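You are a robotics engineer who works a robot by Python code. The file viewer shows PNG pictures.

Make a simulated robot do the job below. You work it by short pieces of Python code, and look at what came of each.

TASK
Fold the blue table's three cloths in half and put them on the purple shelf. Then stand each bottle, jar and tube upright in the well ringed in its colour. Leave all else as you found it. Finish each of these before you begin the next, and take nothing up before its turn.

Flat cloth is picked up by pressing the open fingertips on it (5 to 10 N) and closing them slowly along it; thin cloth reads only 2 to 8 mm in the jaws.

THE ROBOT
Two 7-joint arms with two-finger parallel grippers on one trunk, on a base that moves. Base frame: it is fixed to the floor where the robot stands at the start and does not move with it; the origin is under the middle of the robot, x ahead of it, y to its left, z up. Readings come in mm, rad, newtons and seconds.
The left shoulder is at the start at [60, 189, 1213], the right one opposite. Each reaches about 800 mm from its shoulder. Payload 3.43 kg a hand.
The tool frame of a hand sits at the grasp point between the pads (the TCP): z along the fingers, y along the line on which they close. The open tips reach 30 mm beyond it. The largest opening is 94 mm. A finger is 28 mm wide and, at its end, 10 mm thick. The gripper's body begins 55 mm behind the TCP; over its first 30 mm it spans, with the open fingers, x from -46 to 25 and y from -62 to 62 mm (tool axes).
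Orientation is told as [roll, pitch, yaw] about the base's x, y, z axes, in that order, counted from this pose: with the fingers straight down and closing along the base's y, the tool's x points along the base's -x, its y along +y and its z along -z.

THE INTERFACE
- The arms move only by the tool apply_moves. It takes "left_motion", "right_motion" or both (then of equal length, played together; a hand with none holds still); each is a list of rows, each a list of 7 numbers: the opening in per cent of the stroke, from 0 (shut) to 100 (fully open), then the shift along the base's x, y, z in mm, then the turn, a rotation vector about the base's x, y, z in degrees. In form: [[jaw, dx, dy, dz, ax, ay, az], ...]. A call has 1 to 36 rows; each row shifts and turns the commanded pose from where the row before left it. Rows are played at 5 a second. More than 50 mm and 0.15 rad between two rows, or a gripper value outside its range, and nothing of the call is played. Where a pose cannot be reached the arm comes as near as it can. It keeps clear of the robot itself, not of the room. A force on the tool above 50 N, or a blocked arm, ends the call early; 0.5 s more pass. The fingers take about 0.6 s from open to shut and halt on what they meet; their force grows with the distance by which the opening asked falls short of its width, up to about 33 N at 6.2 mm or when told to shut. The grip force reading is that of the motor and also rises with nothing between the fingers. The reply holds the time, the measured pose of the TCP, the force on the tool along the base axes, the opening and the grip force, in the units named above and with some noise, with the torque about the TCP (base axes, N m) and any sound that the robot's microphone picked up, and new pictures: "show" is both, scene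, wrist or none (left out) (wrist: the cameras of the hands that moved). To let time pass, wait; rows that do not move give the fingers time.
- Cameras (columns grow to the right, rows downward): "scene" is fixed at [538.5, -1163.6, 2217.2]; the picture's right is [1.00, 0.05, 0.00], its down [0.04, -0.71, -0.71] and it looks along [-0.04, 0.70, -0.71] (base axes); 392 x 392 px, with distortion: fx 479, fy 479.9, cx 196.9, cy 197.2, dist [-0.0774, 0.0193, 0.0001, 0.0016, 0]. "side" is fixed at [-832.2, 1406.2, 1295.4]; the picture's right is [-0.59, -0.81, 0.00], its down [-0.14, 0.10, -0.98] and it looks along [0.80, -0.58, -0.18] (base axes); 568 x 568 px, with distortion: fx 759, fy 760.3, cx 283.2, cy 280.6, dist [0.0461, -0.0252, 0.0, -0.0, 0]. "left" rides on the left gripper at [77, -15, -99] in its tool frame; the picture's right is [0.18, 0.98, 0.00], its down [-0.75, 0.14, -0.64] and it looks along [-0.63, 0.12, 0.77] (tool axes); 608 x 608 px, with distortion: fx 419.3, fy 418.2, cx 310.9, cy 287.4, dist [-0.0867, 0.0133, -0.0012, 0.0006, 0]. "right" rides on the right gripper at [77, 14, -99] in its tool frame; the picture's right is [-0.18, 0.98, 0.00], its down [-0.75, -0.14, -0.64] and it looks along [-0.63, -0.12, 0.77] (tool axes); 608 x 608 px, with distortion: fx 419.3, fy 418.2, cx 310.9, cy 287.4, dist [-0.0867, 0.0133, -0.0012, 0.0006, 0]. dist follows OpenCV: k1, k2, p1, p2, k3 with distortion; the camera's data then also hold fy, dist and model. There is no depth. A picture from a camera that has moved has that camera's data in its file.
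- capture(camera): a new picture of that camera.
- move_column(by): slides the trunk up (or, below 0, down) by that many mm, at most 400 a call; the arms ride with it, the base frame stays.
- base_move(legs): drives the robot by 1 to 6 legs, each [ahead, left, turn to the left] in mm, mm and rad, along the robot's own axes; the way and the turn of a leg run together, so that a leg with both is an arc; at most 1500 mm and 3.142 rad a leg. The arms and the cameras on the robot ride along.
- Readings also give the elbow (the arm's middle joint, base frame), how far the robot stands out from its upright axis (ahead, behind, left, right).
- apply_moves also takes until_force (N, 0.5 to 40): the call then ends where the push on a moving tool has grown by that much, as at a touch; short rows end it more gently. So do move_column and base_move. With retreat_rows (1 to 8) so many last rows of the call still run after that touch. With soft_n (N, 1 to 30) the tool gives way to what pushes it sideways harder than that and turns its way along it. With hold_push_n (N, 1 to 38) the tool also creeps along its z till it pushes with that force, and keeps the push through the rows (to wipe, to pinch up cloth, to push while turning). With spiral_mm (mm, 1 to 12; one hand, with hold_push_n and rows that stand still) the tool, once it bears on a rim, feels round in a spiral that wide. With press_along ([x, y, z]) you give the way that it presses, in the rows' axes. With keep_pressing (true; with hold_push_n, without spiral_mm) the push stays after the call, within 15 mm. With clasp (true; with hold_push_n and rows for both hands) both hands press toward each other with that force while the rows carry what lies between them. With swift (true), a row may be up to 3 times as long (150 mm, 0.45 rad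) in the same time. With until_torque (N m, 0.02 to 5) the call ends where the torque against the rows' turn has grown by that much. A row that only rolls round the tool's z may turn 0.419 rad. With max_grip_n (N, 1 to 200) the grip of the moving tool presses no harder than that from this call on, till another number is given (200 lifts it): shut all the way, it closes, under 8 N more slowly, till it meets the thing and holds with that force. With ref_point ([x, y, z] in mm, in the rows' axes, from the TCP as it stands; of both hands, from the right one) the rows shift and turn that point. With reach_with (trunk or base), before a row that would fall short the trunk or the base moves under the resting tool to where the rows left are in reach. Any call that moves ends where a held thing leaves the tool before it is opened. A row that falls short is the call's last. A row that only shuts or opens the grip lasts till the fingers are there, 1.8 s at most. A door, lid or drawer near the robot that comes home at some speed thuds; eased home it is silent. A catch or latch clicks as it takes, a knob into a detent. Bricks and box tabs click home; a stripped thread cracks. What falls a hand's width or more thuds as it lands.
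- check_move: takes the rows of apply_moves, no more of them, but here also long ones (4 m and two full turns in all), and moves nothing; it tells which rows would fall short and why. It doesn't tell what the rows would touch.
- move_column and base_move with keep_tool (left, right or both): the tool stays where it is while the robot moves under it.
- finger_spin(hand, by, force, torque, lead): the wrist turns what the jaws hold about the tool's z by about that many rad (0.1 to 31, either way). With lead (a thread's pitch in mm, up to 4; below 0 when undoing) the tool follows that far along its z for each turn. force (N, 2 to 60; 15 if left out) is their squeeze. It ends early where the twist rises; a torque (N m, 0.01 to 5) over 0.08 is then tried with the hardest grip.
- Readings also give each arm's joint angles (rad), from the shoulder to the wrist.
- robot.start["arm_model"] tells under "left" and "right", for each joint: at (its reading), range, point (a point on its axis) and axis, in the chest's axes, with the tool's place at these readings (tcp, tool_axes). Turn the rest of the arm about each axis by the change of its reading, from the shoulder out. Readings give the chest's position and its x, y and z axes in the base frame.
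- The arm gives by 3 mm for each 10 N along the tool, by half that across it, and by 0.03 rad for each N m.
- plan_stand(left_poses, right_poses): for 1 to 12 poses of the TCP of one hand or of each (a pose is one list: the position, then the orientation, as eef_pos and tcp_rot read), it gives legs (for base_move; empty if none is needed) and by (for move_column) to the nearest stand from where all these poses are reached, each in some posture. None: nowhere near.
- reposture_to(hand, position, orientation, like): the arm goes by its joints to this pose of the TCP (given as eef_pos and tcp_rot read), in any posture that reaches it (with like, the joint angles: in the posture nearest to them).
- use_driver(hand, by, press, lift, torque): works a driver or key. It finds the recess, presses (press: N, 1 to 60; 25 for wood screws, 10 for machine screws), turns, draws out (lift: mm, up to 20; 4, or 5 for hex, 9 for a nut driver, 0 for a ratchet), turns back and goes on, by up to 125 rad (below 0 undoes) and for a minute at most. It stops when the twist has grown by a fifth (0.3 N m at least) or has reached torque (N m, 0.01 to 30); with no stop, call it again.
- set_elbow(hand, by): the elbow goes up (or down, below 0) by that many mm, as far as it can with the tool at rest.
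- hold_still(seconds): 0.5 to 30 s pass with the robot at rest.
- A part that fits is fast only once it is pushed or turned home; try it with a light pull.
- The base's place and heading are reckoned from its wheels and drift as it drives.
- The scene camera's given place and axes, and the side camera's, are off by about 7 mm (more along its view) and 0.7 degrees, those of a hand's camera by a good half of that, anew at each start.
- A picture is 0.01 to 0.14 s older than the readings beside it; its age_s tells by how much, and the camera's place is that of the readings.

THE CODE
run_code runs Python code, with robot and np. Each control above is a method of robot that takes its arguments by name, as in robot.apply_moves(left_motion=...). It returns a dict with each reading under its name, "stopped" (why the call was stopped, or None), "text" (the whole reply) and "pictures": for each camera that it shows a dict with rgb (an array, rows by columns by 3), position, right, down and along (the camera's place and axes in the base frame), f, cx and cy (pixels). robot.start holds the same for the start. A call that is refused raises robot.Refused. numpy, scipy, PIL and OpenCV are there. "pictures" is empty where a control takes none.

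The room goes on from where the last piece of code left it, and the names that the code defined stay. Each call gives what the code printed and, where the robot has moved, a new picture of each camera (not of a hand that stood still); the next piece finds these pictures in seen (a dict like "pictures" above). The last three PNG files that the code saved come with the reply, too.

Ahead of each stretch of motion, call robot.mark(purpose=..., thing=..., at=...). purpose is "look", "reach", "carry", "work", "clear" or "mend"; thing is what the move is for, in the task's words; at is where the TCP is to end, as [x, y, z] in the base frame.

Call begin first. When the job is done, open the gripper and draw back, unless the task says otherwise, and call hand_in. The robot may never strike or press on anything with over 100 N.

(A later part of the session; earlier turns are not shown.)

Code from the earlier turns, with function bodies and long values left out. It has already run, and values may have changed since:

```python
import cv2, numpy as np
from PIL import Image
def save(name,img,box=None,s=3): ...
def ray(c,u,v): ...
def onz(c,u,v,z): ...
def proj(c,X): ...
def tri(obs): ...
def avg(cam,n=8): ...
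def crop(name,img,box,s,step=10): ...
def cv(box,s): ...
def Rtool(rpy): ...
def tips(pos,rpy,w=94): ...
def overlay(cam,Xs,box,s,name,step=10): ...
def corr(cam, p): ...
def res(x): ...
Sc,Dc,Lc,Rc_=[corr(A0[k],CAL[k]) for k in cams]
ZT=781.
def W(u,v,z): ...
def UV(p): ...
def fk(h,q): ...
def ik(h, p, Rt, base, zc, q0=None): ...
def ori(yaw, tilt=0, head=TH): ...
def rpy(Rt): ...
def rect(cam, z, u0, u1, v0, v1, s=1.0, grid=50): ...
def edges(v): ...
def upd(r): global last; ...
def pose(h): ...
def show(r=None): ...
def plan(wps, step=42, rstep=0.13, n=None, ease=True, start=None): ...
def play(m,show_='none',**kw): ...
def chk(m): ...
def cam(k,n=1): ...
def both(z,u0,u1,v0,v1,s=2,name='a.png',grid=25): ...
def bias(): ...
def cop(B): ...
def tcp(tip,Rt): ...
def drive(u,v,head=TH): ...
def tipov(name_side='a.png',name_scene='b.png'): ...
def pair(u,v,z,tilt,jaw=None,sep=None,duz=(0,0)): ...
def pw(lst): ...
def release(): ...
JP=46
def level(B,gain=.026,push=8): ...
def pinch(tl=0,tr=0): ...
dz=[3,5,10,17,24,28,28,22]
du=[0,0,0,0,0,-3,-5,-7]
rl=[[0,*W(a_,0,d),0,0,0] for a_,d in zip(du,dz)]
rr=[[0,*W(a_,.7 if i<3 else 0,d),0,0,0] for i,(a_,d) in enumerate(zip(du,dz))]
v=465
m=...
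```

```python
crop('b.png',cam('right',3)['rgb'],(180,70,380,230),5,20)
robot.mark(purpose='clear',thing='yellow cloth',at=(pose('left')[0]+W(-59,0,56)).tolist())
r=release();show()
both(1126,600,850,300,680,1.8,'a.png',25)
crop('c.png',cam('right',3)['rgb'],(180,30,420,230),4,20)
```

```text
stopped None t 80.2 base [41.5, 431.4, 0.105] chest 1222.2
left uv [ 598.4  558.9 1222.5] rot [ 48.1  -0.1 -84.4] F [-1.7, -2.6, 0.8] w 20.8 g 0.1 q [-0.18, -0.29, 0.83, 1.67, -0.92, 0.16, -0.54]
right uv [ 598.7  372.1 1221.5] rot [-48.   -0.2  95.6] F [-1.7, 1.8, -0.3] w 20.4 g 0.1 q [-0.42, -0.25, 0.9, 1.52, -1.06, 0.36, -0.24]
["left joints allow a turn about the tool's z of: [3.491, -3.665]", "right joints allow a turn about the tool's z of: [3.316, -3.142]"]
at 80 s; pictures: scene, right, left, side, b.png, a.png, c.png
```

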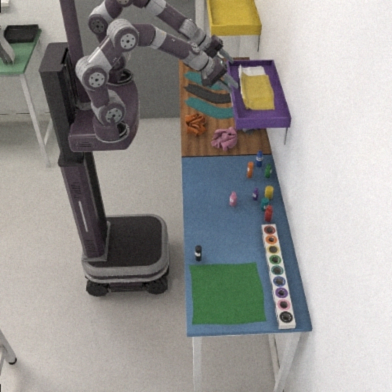

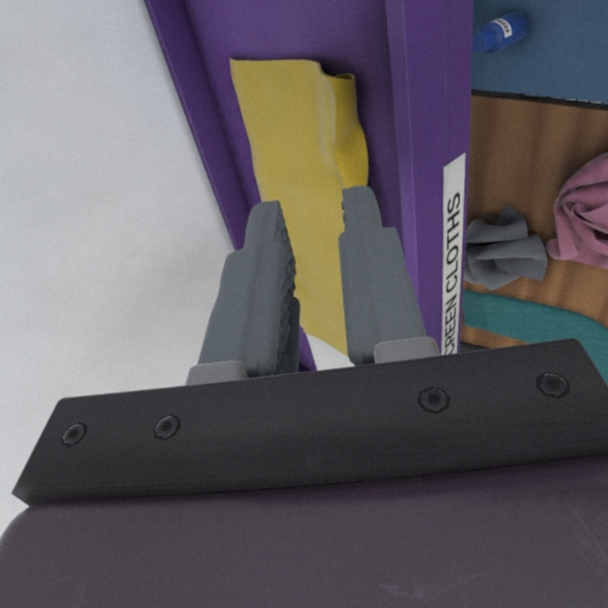

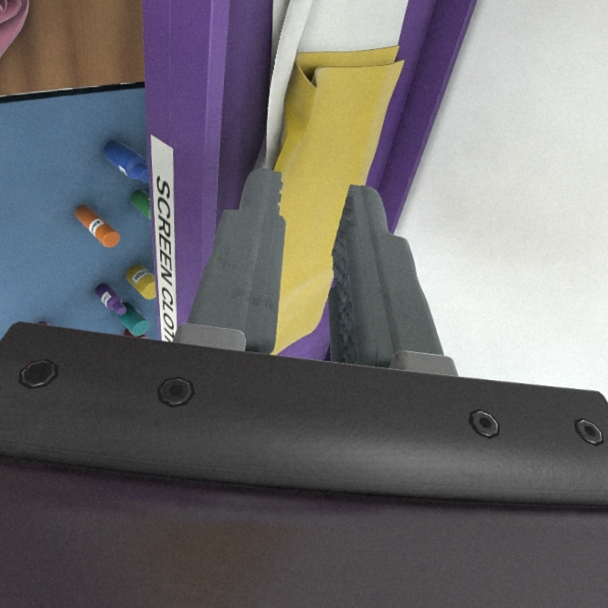

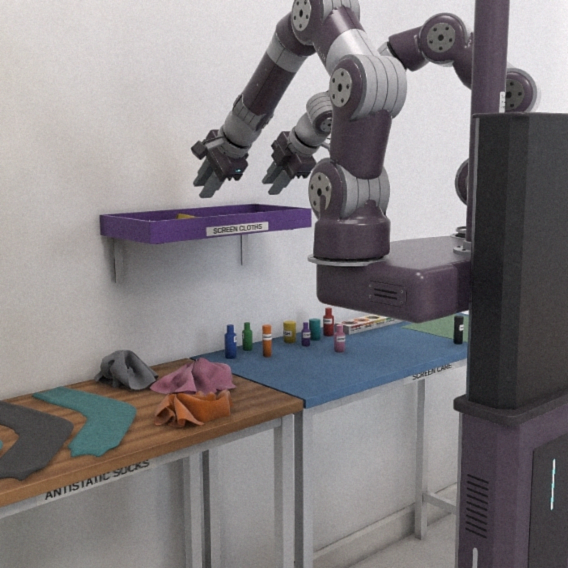

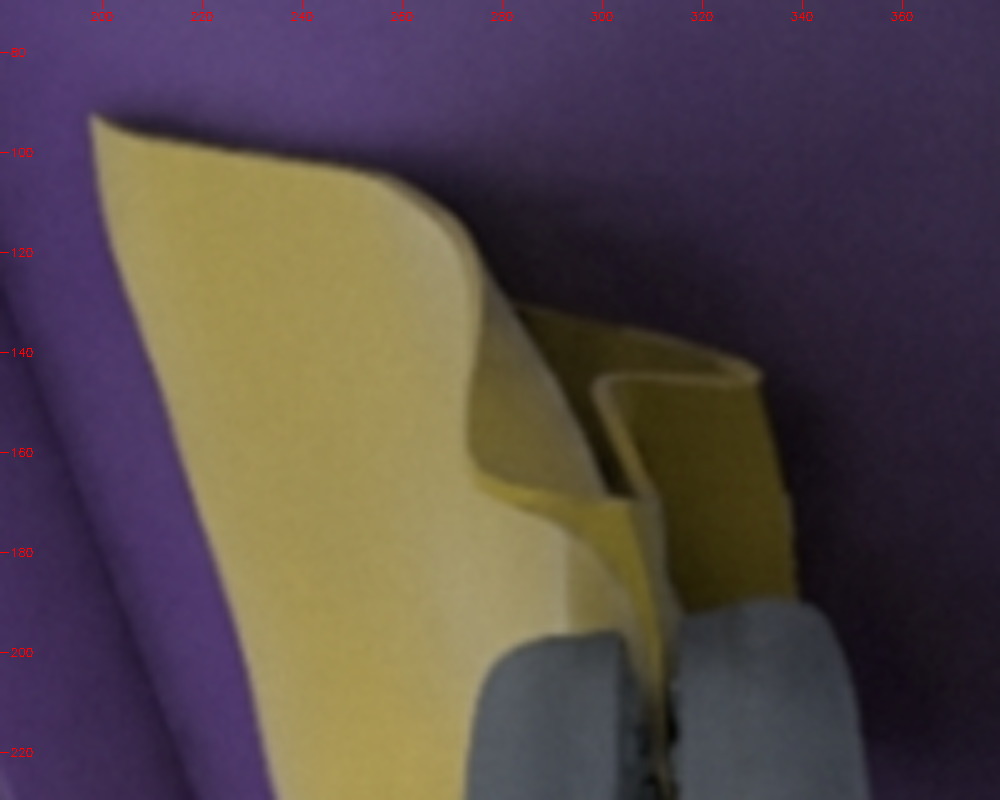

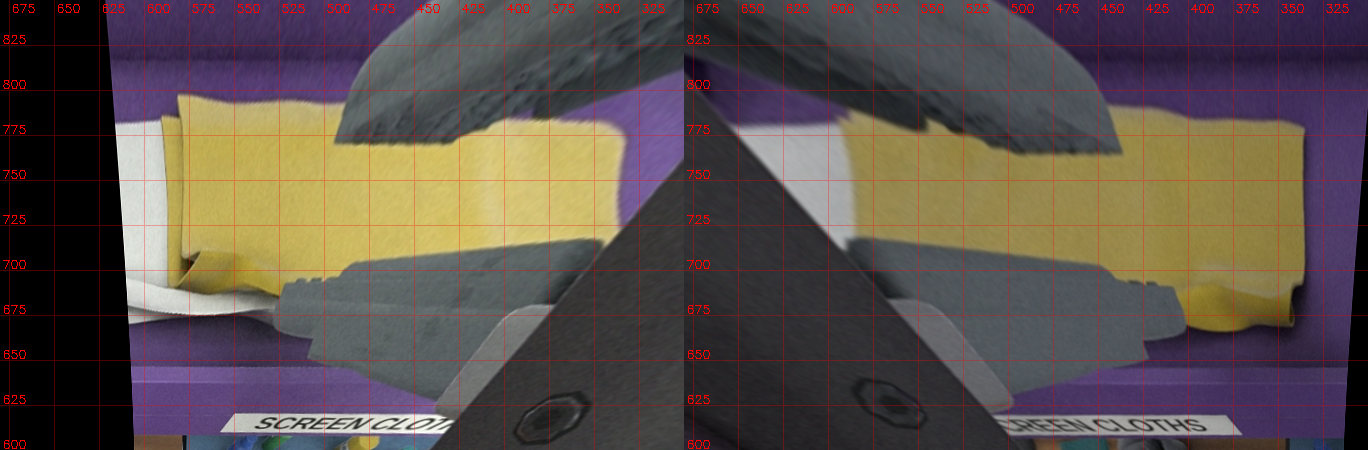

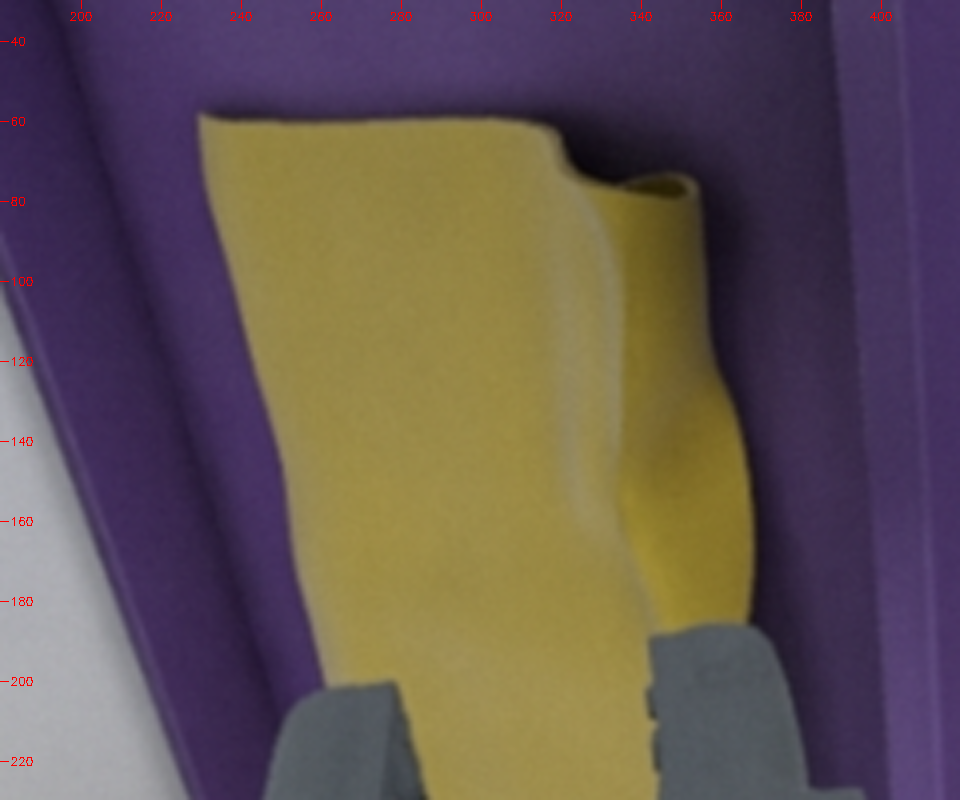

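```python
cR=cam('right',4);cL=cam('left',4);cS=cam('scene',16)
cP=dict(cR);cP['position']=cR['position']+W(59.7,.1,-56.1)
def onv(c,x,y,v):
    o,d=ray(c,x,y);o=UV(o);d=UV(d);return (o+d*(v-o[1])/d[1]).round(0)
print('cam',UV(cP['position']))
for nm,p in dict(corner=(198,93),topbend=(258,105),t2=(274,125),t3=(275,166),pinch=(307,169),b1=(299,146),b2=(332,145),b3=(283,131)).items():
    print(nm,[onv(cP,*p,v) for v in(337,342,347,352)])
print('after')
for nm,p in dict(corner=(230,58),topbend=(317,62),t2=(323,73),t3=(335,77),fold=(354,76)).items():
    print(nm,[onv(cR,*p,v) for v in(337,342,347,352)])
crop('a.png',cS['rgb'],(228,58,290,122),14,5)
im=cR['rgb'].astype(float);im=np.clip((im/160)**.6*255,0,255).astype(np.uint8)
crop('b.png',im,(220,40,380,130),8,10)
crop('c.png',cL['rgb'],(240,20,420,380),3,20)
```

```text
cam [ 575.58380573  292.05226802 1221.3225595 ]
corner [array([ 786.,  337., 1123.]), array([ 810.,  342., 1112.]), array([ 833.,  347., 1101.]), array([ 856.,  352., 1090.])]
topbend [array([ 727.,  337., 1127.]), array([ 744.,  342., 1117.]), array([ 761.,  347., 1106.]), array([ 778.,  352., 1096.])]
t2 [array([ 699.,  337., 1140.]), array([ 712.,  342., 1131.]), array([ 726.,  347., 1122.]), array([ 740.,  352., 1113.])]
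t3 [array([ 670.,  337., 1162.]), array([ 680.,  342., 1156.]), array([ 691.,  347., 1149.]), array([ 701.,  352., 1142.])]
pinch [array([ 660.,  337., 1159.]), array([ 669.,  342., 1152.]), array([ 678.,  347., 1146.]), array([ 688.,  352., 1139.])]
b1 [array([ 674.,  337., 1150.]), array([ 685.,  342., 1142.]), array([ 696.,  347., 1134.]), array([ 707.,  352., 1126.])]
b2 [array([ 665.,  337., 1145.]), array([ 675.,  342., 1136.]), array([ 685.,  347., 1128.]), array([ 695.,  352., 1119.])]
b3 [array([ 690.,  337., 1143.]), array([ 703.,  342., 1134.]), array([ 716.,  347., 1126.]), array([ 729.,  352., 1117.])]
after
corner [array([ 789.,  337., 1120.]), array([ 819.,  342., 1102.]), array([ 849.,  347., 1085.]), array([ 879.,  352., 1067.])]
topbend [array([ 695.,  337., 1125.]), array([ 715.,  342., 1108.]), array([ 735.,  347., 1091.]), array([ 755.,  352., 1074.])]
t2 [array([ 674.,  337., 1141.]), array([ 691.,  342., 1126.]), array([ 709.,  347., 1110.]), array([ 726.,  352., 1095.])]
t3 [array([ 661.,  337., 1145.]), array([ 677.,  342., 1130.]), array([ 693.,  347., 1116.]), array([ 710.,  352., 1101.])]
fold [array([ 652.,  337., 1142.]), array([ 668.,  342., 1127.]), array([ 683.,  347., 1112.]), array([ 698.,  352., 1097.])]
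at 80 s; pictures: a.png, b.png, c.png
```

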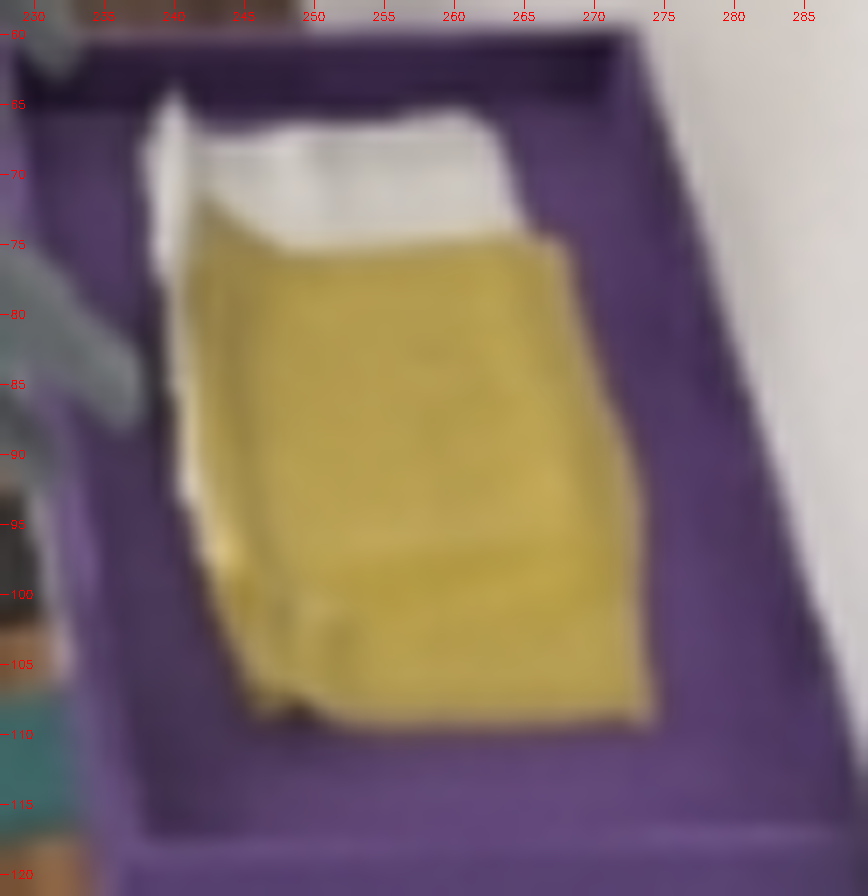

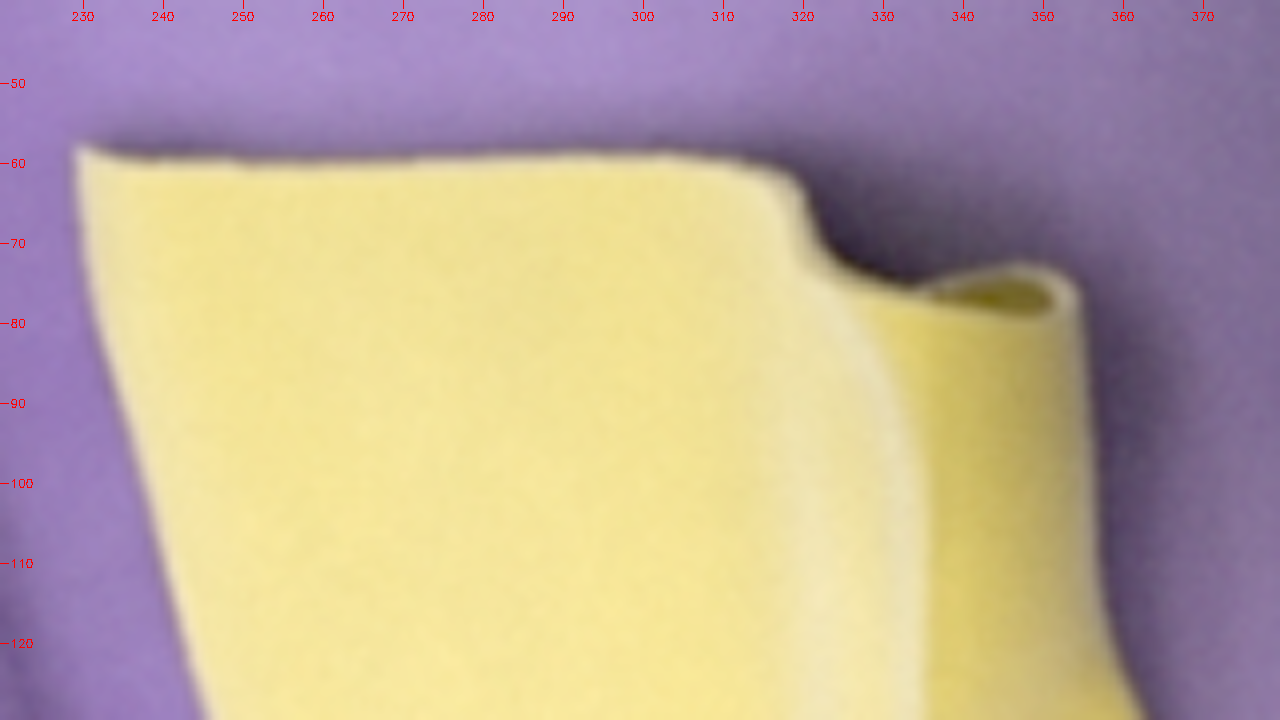

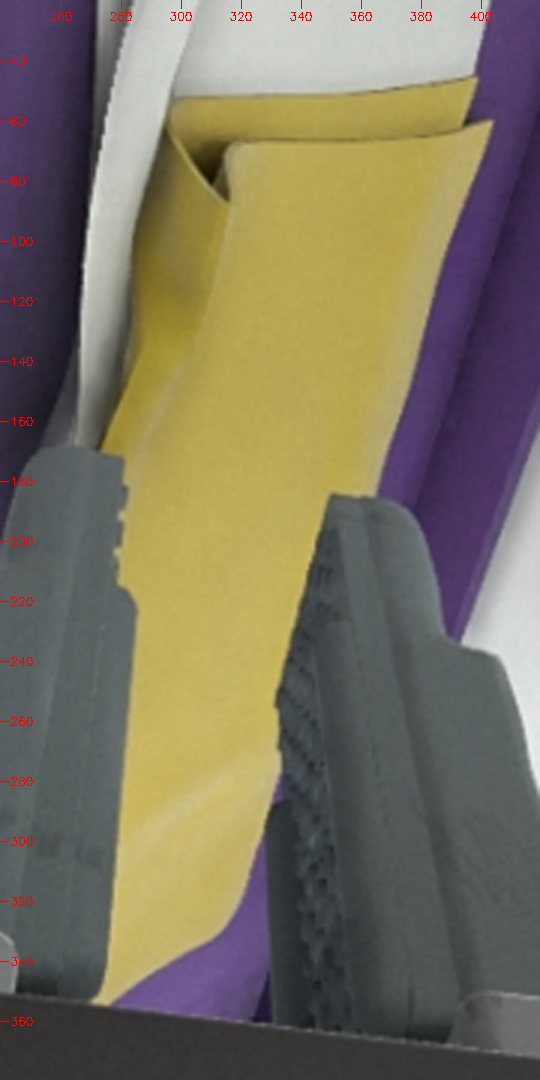

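```python
robot.mark(purpose='reach',thing='green cloth',at=W(552,-175,824).tolist())
r=drive(85,-190);show();print(UV([*r['robot x, y, heading'][:2],0]))
SEP=187.
if not r['stopped']:
    m=plan(pw([pair(562,-255,900,4,JP),pair(552,-269,ZT+14,.5,JP,duz=(2,0))]),step=42)
    chk(m)
    for k in m: m[k]+= [[JP,0,0,0,0,0,0]]
```

```text
stopped None t 84.0 base [96.7, -156.8, 0.088] chest 1222.0
left uv [ 596.4  -43.4 1222.4] rot [ 48.1  -0.1 -85.5] F [-1.8, -2.7, 1.0] w 20.8 g 0.1 q [-0.19, -0.29, 0.83, 1.67, -0.92, 0.17, -0.54]
right uv [ 593.  -229.4 1221.4] rot [-48.   -0.2  94.5] F [-1.6, 1.5, 0.3] w 20.4 g 0.0 q [-0.42, -0.25, 0.89, 1.52, -1.06, 0.36, -0.24]
[]
[  80.35933715 -165.76943908    0.        ]
13 rows: every row is in reach
at 84 s; pictures: scene, right, left, side
```

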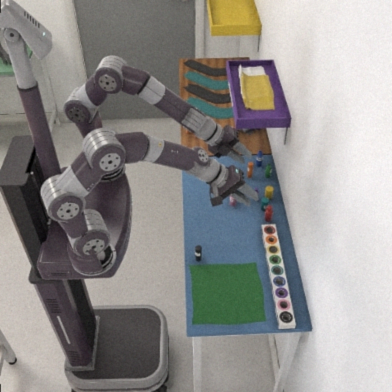

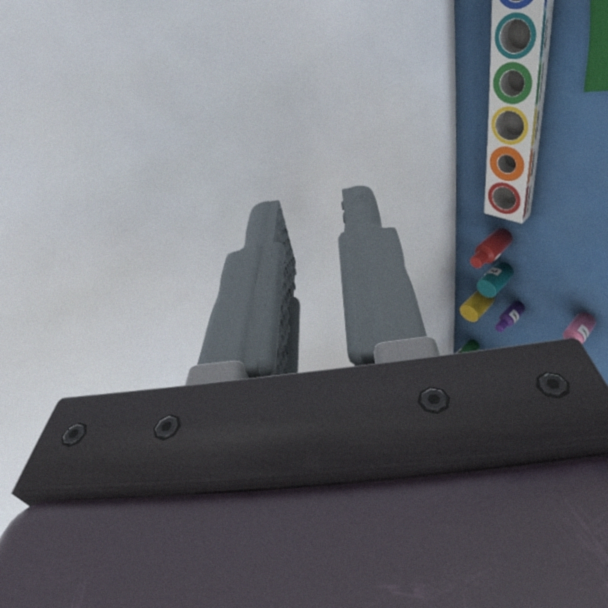

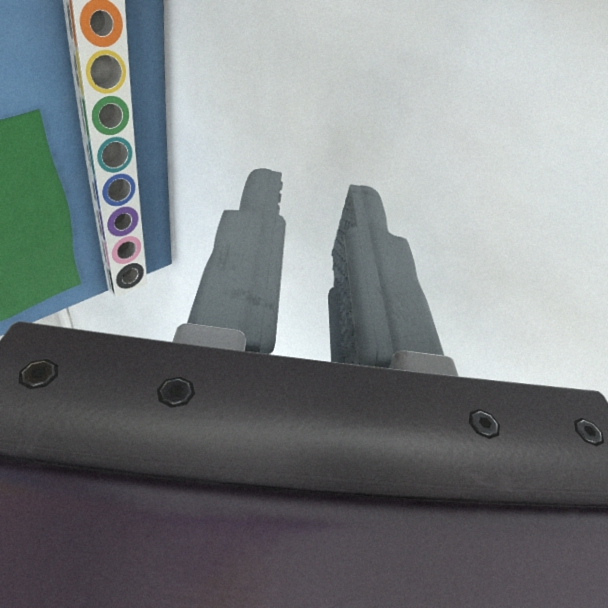

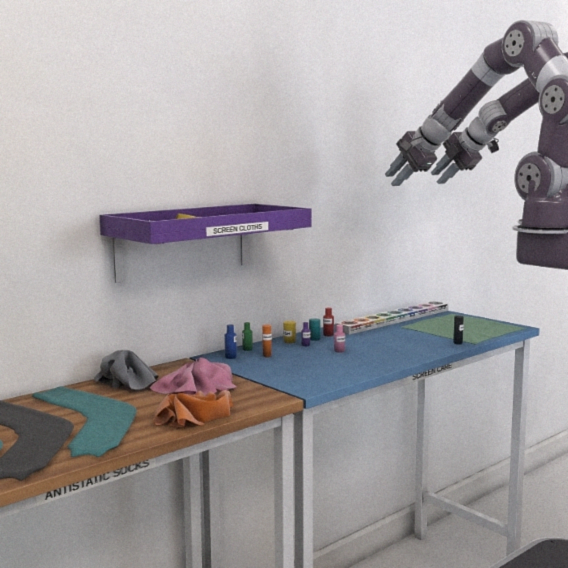

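```python
K1={h:cam(h,6) for h in('left','right')}
Image.fromarray(np.vstack([rect(K1[h],782.5,620,840,-450,220,2,25) for h in K1])).save('a.png')
Image.fromarray(np.vstack([rect(K1[h],803,690,810,-450,60,2.8,25) for h in K1]+[rect(Sc,803,690,810,-450,60,2.8,25)])).save('b.png')
```

```text
at 84 s; pictures: a.png, b.png
```

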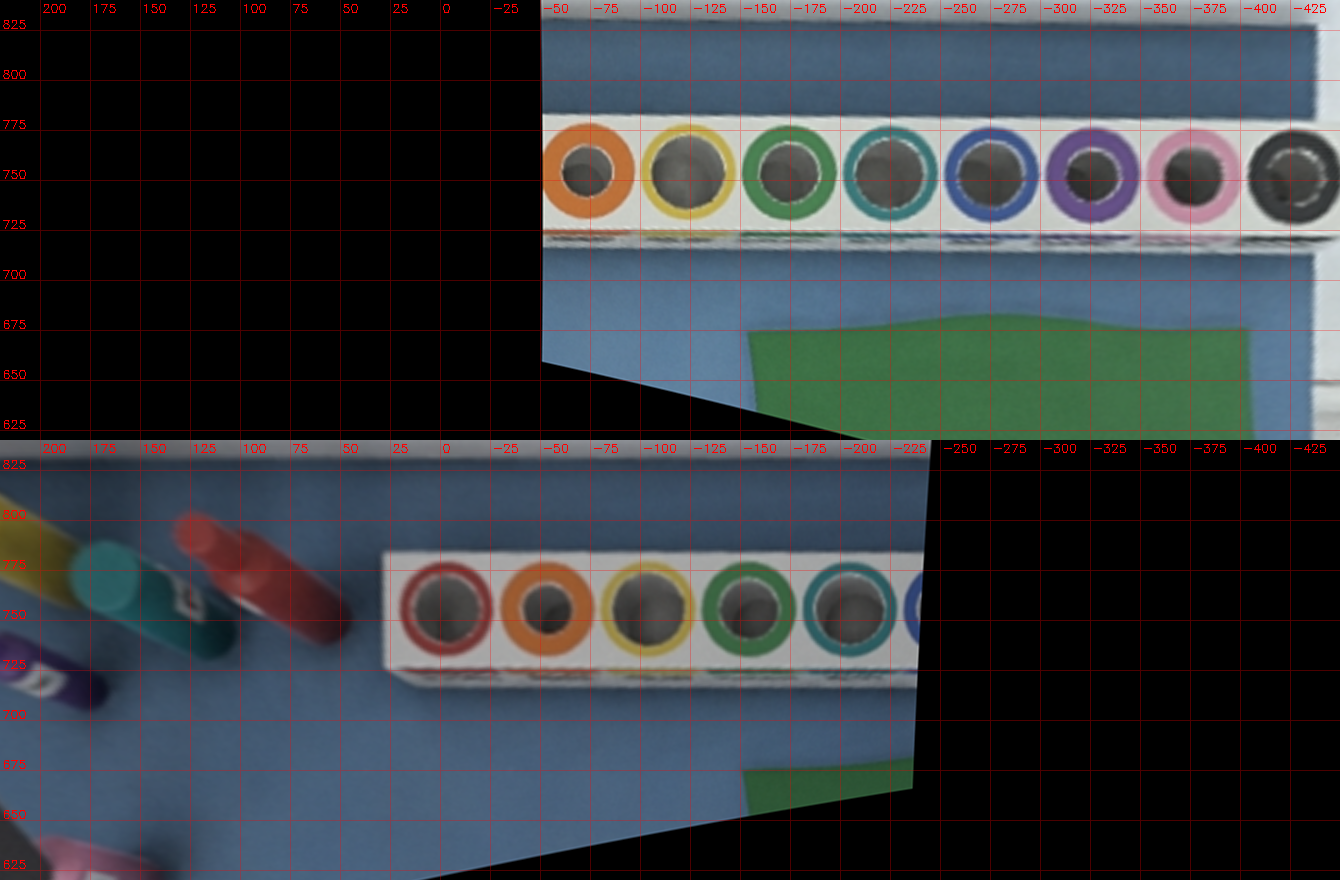

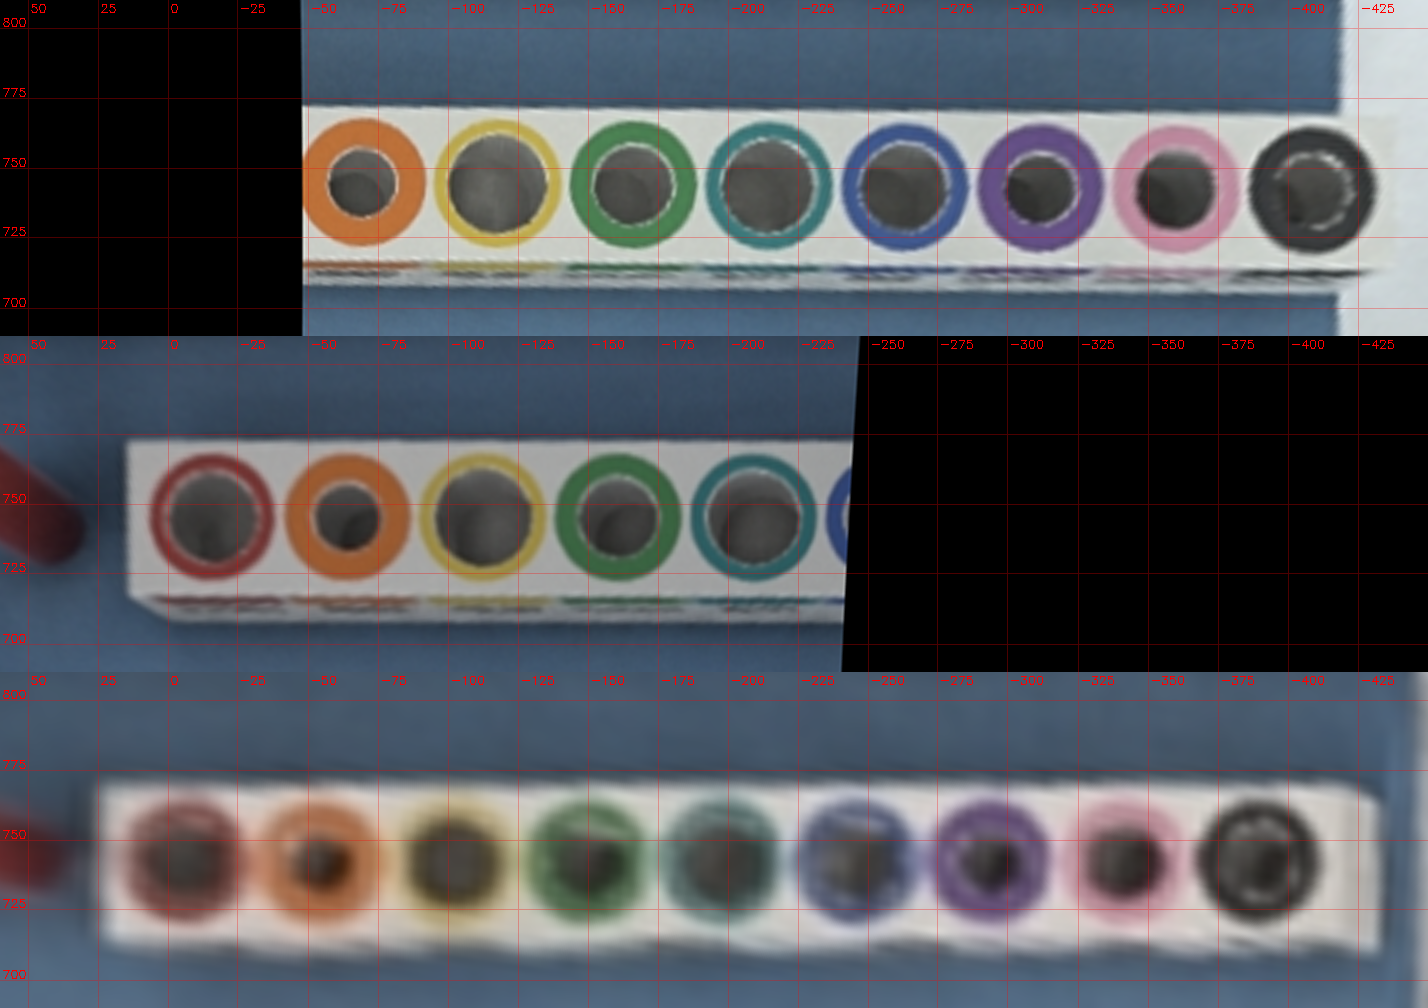

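```python
m=plan(pw([pair(563,-266,900,4,JP),pair(551,-278,ZT+14,.5,JP,duz=(1,0))]),step=42)
chk(m)
for k in m: m[k]+= [[JP,0,0,0,0,0,0]]
robot.mark(purpose='reach',thing='green cloth',at=W(551,-184,825).tolist())
r=play(m);show();B=bias()
both(782.5,400,720,-450,-100,name='b.png')
```

```text
13 rows: every row is in reach
stopped None t 87.8 base [96.7, -156.8, 0.088] chest 1225.1
left uv [ 550.3 -183.4  825.5] rot [  0.6  -0.1 -84.2] F [-1.7, -1.3, 0.3] w 42.8 g 0.0 q [-0.46, 1.07, 0.56, 1.03, -0.01, 0.46, -1.09]
right uv [ 551.8 -371.5  825.6] rot [-0.8 -0.1 96. ] F [-1.5, 1.2, 0.9] w 43.2 g 0.0 q [0.02, 1.05, 0.44, 1.36, 0.0, 0.27, -1.62]
["left joints allow a turn about the tool's z of: [1.92, -4.014]", "right joints allow a turn about the tool's z of: [4.538, -1.396]"]
at 88 s; pictures: scene, right, left, side, b.png
```

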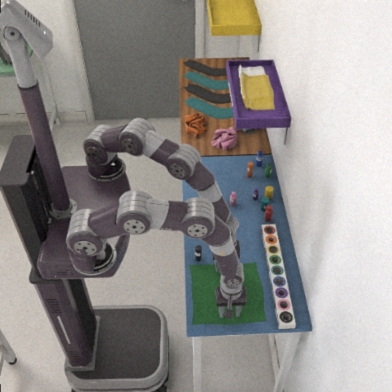

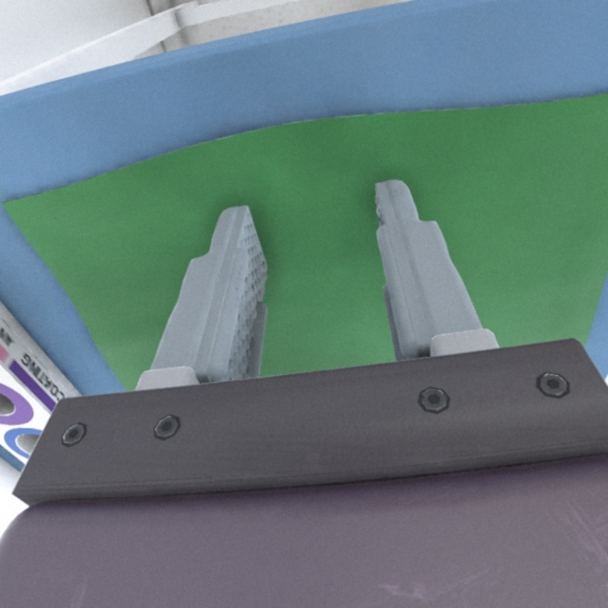

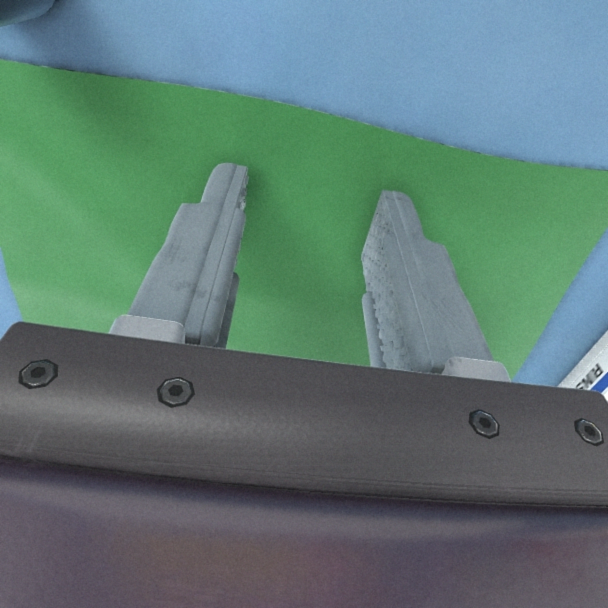

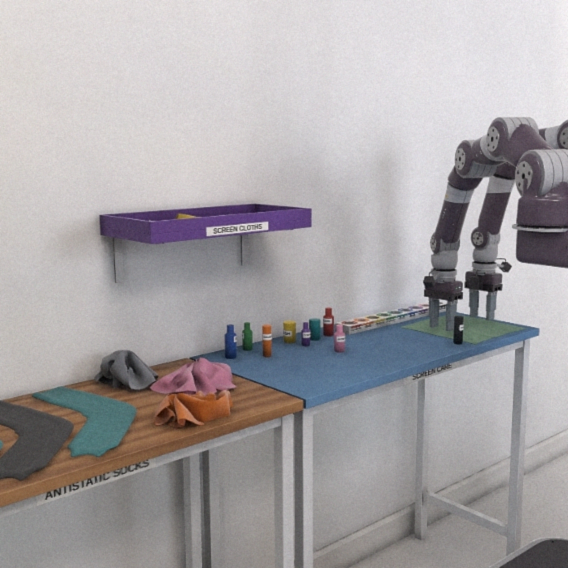

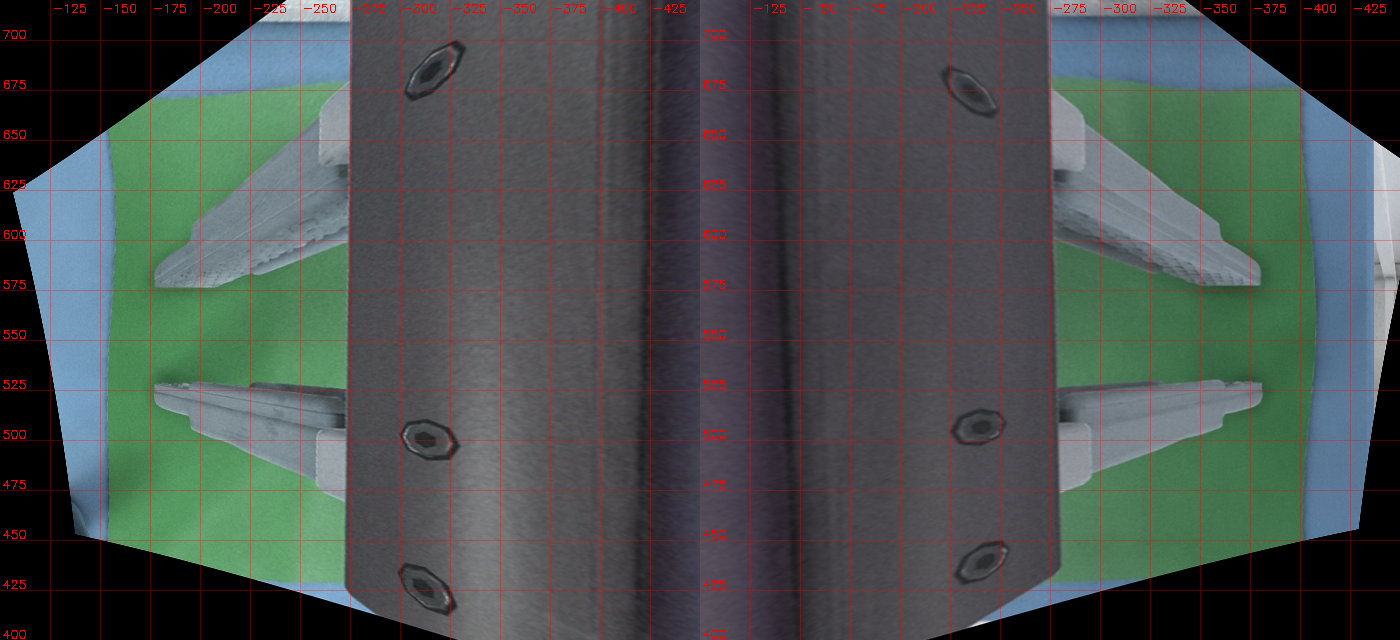

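```python
robot.mark(purpose='reach',thing='green cloth',at=W(551,-186,812).tolist())
z=[[JP,0,0,0,0,0,0]]
m={'left_motion':[[JP,*W(1,-3,-11),*W(0,.45,0)]]+z*5,'right_motion':[[JP,*W(0,-3,-10),*W(0,.25,0)]]+z*5}
r=play(m,hold_push_n=7);show();print(cop(B))
```

```text
stopped None t 89.3 base [96.7, -156.7, 0.088] chest 1225.4
left uv [ 551.8 -186.   812.8] rot [  0.3   0.  -84.2] F [-2.1, 0.7, 7.8] w 42.8 g 0.0 q [-0.46, 1.14, 0.54, 0.97, -0.01, 0.49, -1.09]
right uv [ 551.6 -373.7  814.2] rot [-0.3 -0.1 96.1] F [-4.3, 1.5, 9.6] w 43.2 g 0.0 q [0.03, 1.1, 0.43, 1.32, 0.01, 0.28, -1.63]
["left joints allow a turn about the tool's z of: [1.92, -4.014]", "right joints allow a turn about the tool's z of: [4.538, -1.396]"]
{'left': (np.float64(4.1), np.float64(-1.8), array([-0.2,  2. ,  7.5])), 'right': (np.float64(10.5), np.float64(-3.3), array([-2.8,  0.6,  8.7]))}
at 89 s; pictures: scene, right, left, side
```

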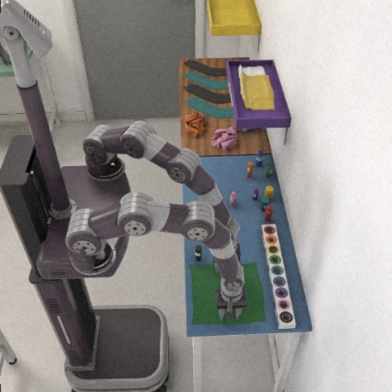

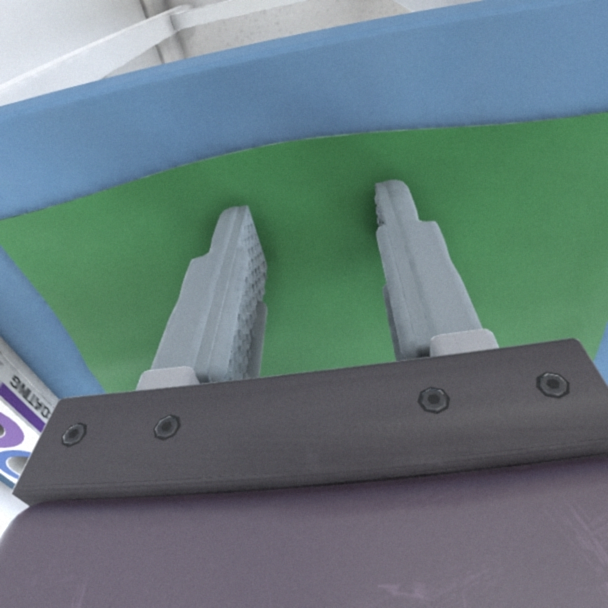

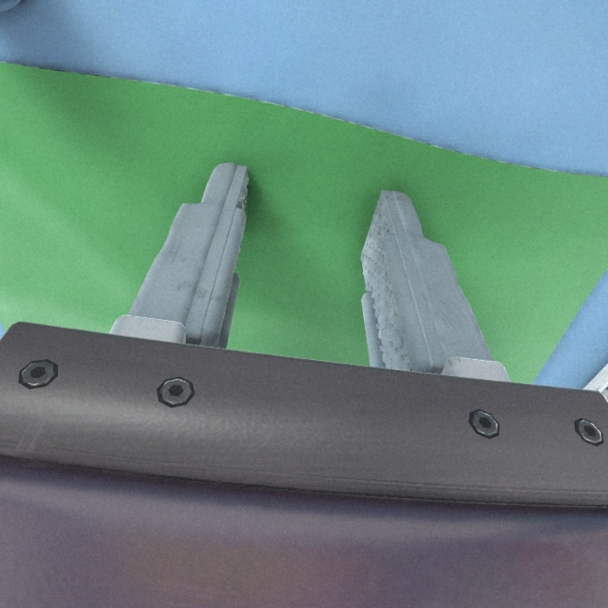

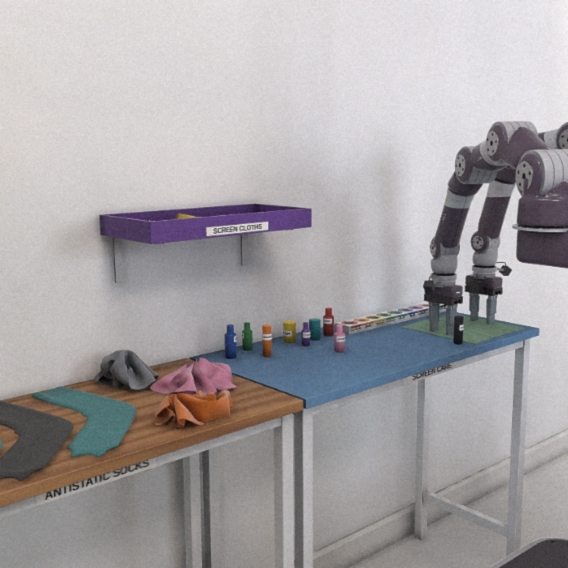

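```python
robot.mark(purpose='work',thing='green cloth',at=pose('left')[0].tolist())
m={}
for h,t in(('left',-.05),('right',-.2)):
    m[h+'_motion']=[[j,0,0,0,*W(0,t if i==0 else 0,0)] for i,j in enumerate((40,34,28,22,16,10,0))]
r=play(m,hold_push_n=6.5);show();print(cop(B))
both(782.5,400,720,-450,-100,name='b.png')
```

```text
stopped None t 96.7 base [96.7, -156.8, 0.088] chest 1225.2
left uv [ 552.6 -186.9  812.9] rot [  0.5   0.  -84.1] F [-0.7, -0.8, 4.7] w 2.2 g 17.3 q [-0.46, 1.13, 0.54, 0.98, -0.01, 0.48, -1.09]
right uv [ 552.4 -374.   814.2] rot [-0.5  0.  96.1] F [-1.3, -0.3, 6.9] w 8.2 g 3.5 q [0.03, 1.1, 0.43, 1.33, 0.0, 0.27, -1.62]
["left joints allow a turn about the tool's z of: [1.92, -4.014]", "right joints allow a turn about the tool's z of: [4.538, -1.396]"]
{'left': (np.float64(-12.8), np.float64(-13.5), array([1. , 0.4, 4.4])), 'right': (np.float64(-2.4), np.float64(2.8), array([ 0. , -1.5,  6. ]))}
at 97 s; pictures: scene, right, left, side, b.png
```

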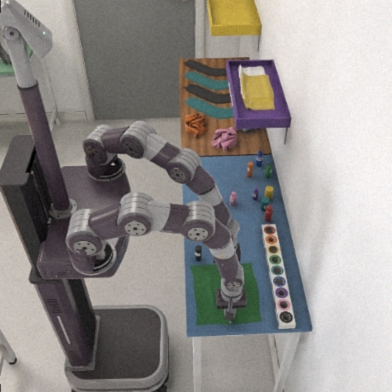

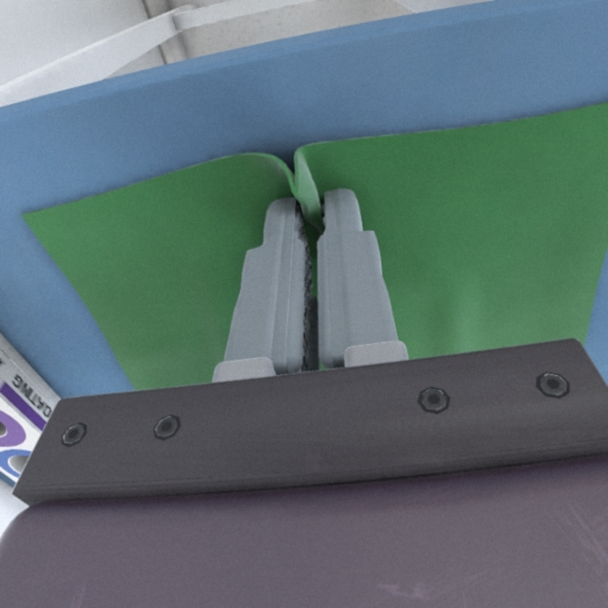

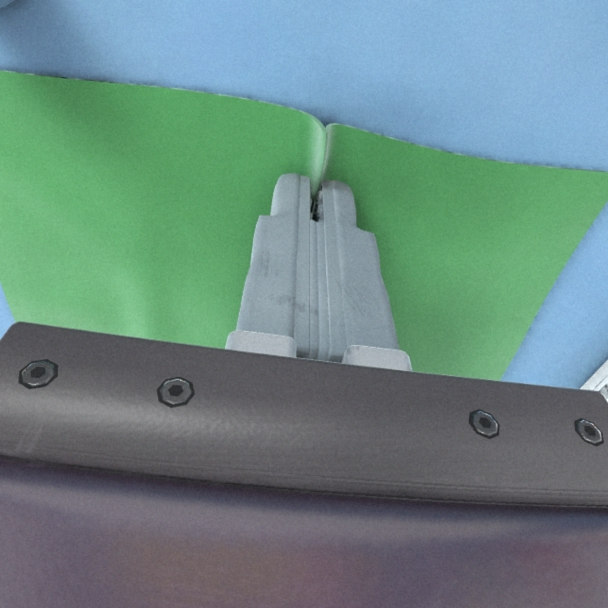

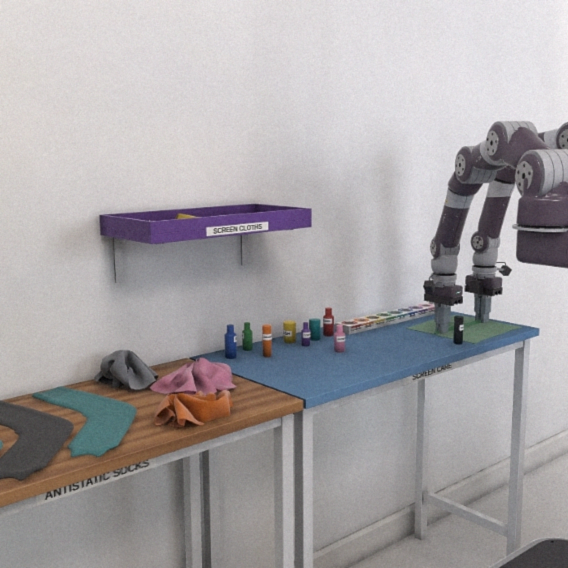

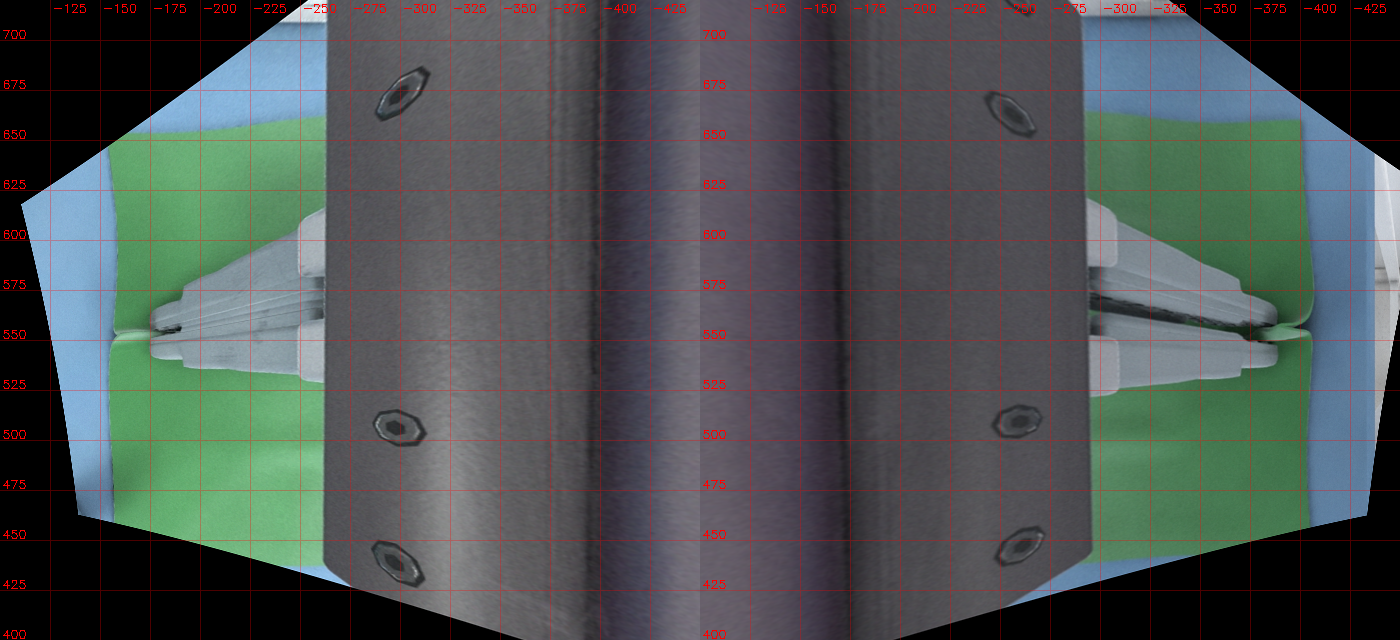

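```python
cS=cam('scene',10)
Image.fromarray(rect(cS,782.5,390,720,-430,-100,3,25)).save('a.png')
im=rect(cS,782.5,390,720,-450,490,1,0).astype(float)
def edges2(v):
    col=im[:,490-v-4:490-v+5].mean(1);g=col[:,1]-col[:,2];out=[]
    for lo,hi in((413,470),(635,700)):
        us=np.arange(lo,hi);tt=g[720-us];mid=(tt.max()+tt.min())/2
        i=np.where((tt[:-1]-mid)*(tt[1:]-mid)<=0)[0];out.append([int(us[j]) for j in i])
    return out
for v in(-155,-175,-220,-267,-320,-362,-380):print(v,edges2(v))
```

```text
-155 [[429], [657]]
-175 [[433], [656]]
-220 [[439], [662]]
-267 [[440], [666]]
-320 [[444], [662]]
-362 [[444], [660]]
-380 [[442], [661]]
at 97 s; pictures: a.png
```

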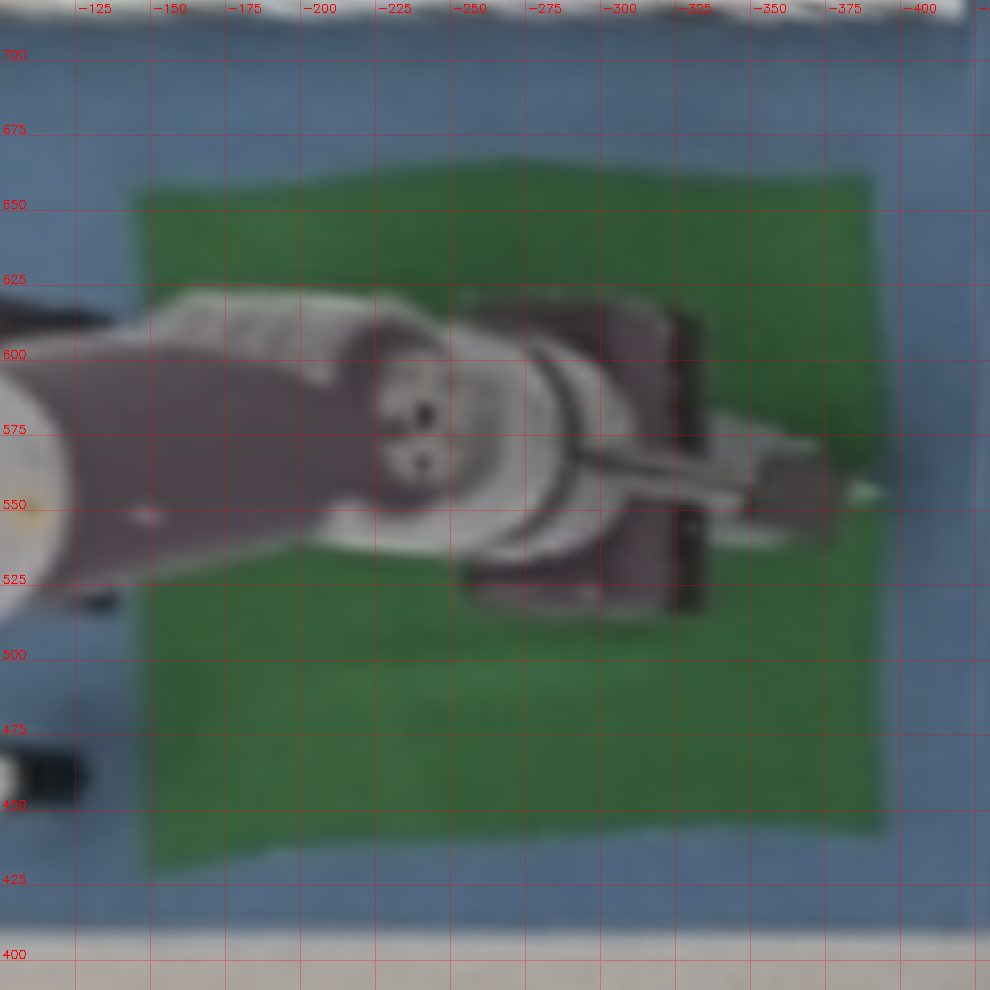

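```python
robot.mark(purpose='mend',thing='green cloth',at=pose('left')[0].tolist())
m={'left_motion':[[14,0,0,3.5,0,0,0],[25,*W(-5,0,1),*W(0,-.2,0)],[25,*W(-5,0,0),0,0,0]],
   'right_motion':[[14,0,0,2,0,0,0],[14,0,0,0,0,0,0],[0,0,0,0,0,0,0]]}
r=play(m);show()
rows=[[25,0,0,-4,0,0,0]]+[[25,0,0,0,0,0,0]]*3+[[19,*W(3,0,0),0,0,0],[13,*W(3,0,0),0,0,0],[13,0,0,0,0,0,0]]
r=play({'left_motion':rows},hold_push_n=7.5);show();print(cop(B))
cS=cam('scene',10);im=rect(cS,782.5,390,720,-450,490,1,0).astype(float)
for v in(-155,-175,-220,-267,-320,-362,-380):print(v,edges2(v))
```

```text
stopped None t 97.6 base [96.7, -156.7, 0.088] chest 1225.2
left uv [ 541.6 -186.9  814.5] rot [  0.2   0.1 -84.2] F [-1.4, -1.1, 0.5] w 23.2 g 0.9 q [-0.47, 1.1, 0.57, 1.02, -0.01, 0.45, -1.08]
right uv [ 552.4 -374.1  814.7] rot [-0.6  0.  96. ] F [-0.5, 2.5, 3.9] w 5.4 g 6.3 q [0.03, 1.09, 0.44, 1.33, 0.0, 0.27, -1.62]
["left joints allow a turn about the tool's z of: [1.92, -4.014]", "right joints allow a turn about the tool's z of: [4.538, -1.396]"]
stopped None t 99.6 base [96.7, -156.8, 0.088] chest 1225.2
left uv [ 547.1 -186.7  812.9] rot [  0.2   0.1 -84.1] F [-5.3, -2.6, 5.9] w 12.0 g 0.0 q [-0.47, 1.12, 0.55, 0.99, -0.01, 0.47, -1.08]
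right uv [ 551.5 -374.   814.7] rot [-0.5 -0.1 95.9] F [-1.6, 2.9, 3.0] w 2.2 g 33.2 q [0.03, 1.09, 0.44, 1.33, 0.0, 0.27, -1.62]
["left joints allow a turn about the tool's z of: [1.92, -4.014]"]
{'left': (np.float64(14.4), np.float64(-14.2), array([-3.7, -0.9,  5.6])), 'right': (np.float64(-23.8), np.float64(-12.4), array([0.1, 1.7, 2.1]))}
-155 [[429], [653]]
-175 [[432], [653]]
-220 [[439], [658]]
-267 [[440], [662]]
-320 [[444], [657]]
-362 [[443], [655]]
-380 [[442], [655]]
at 100 s; pictures: scene, right, left, side
```

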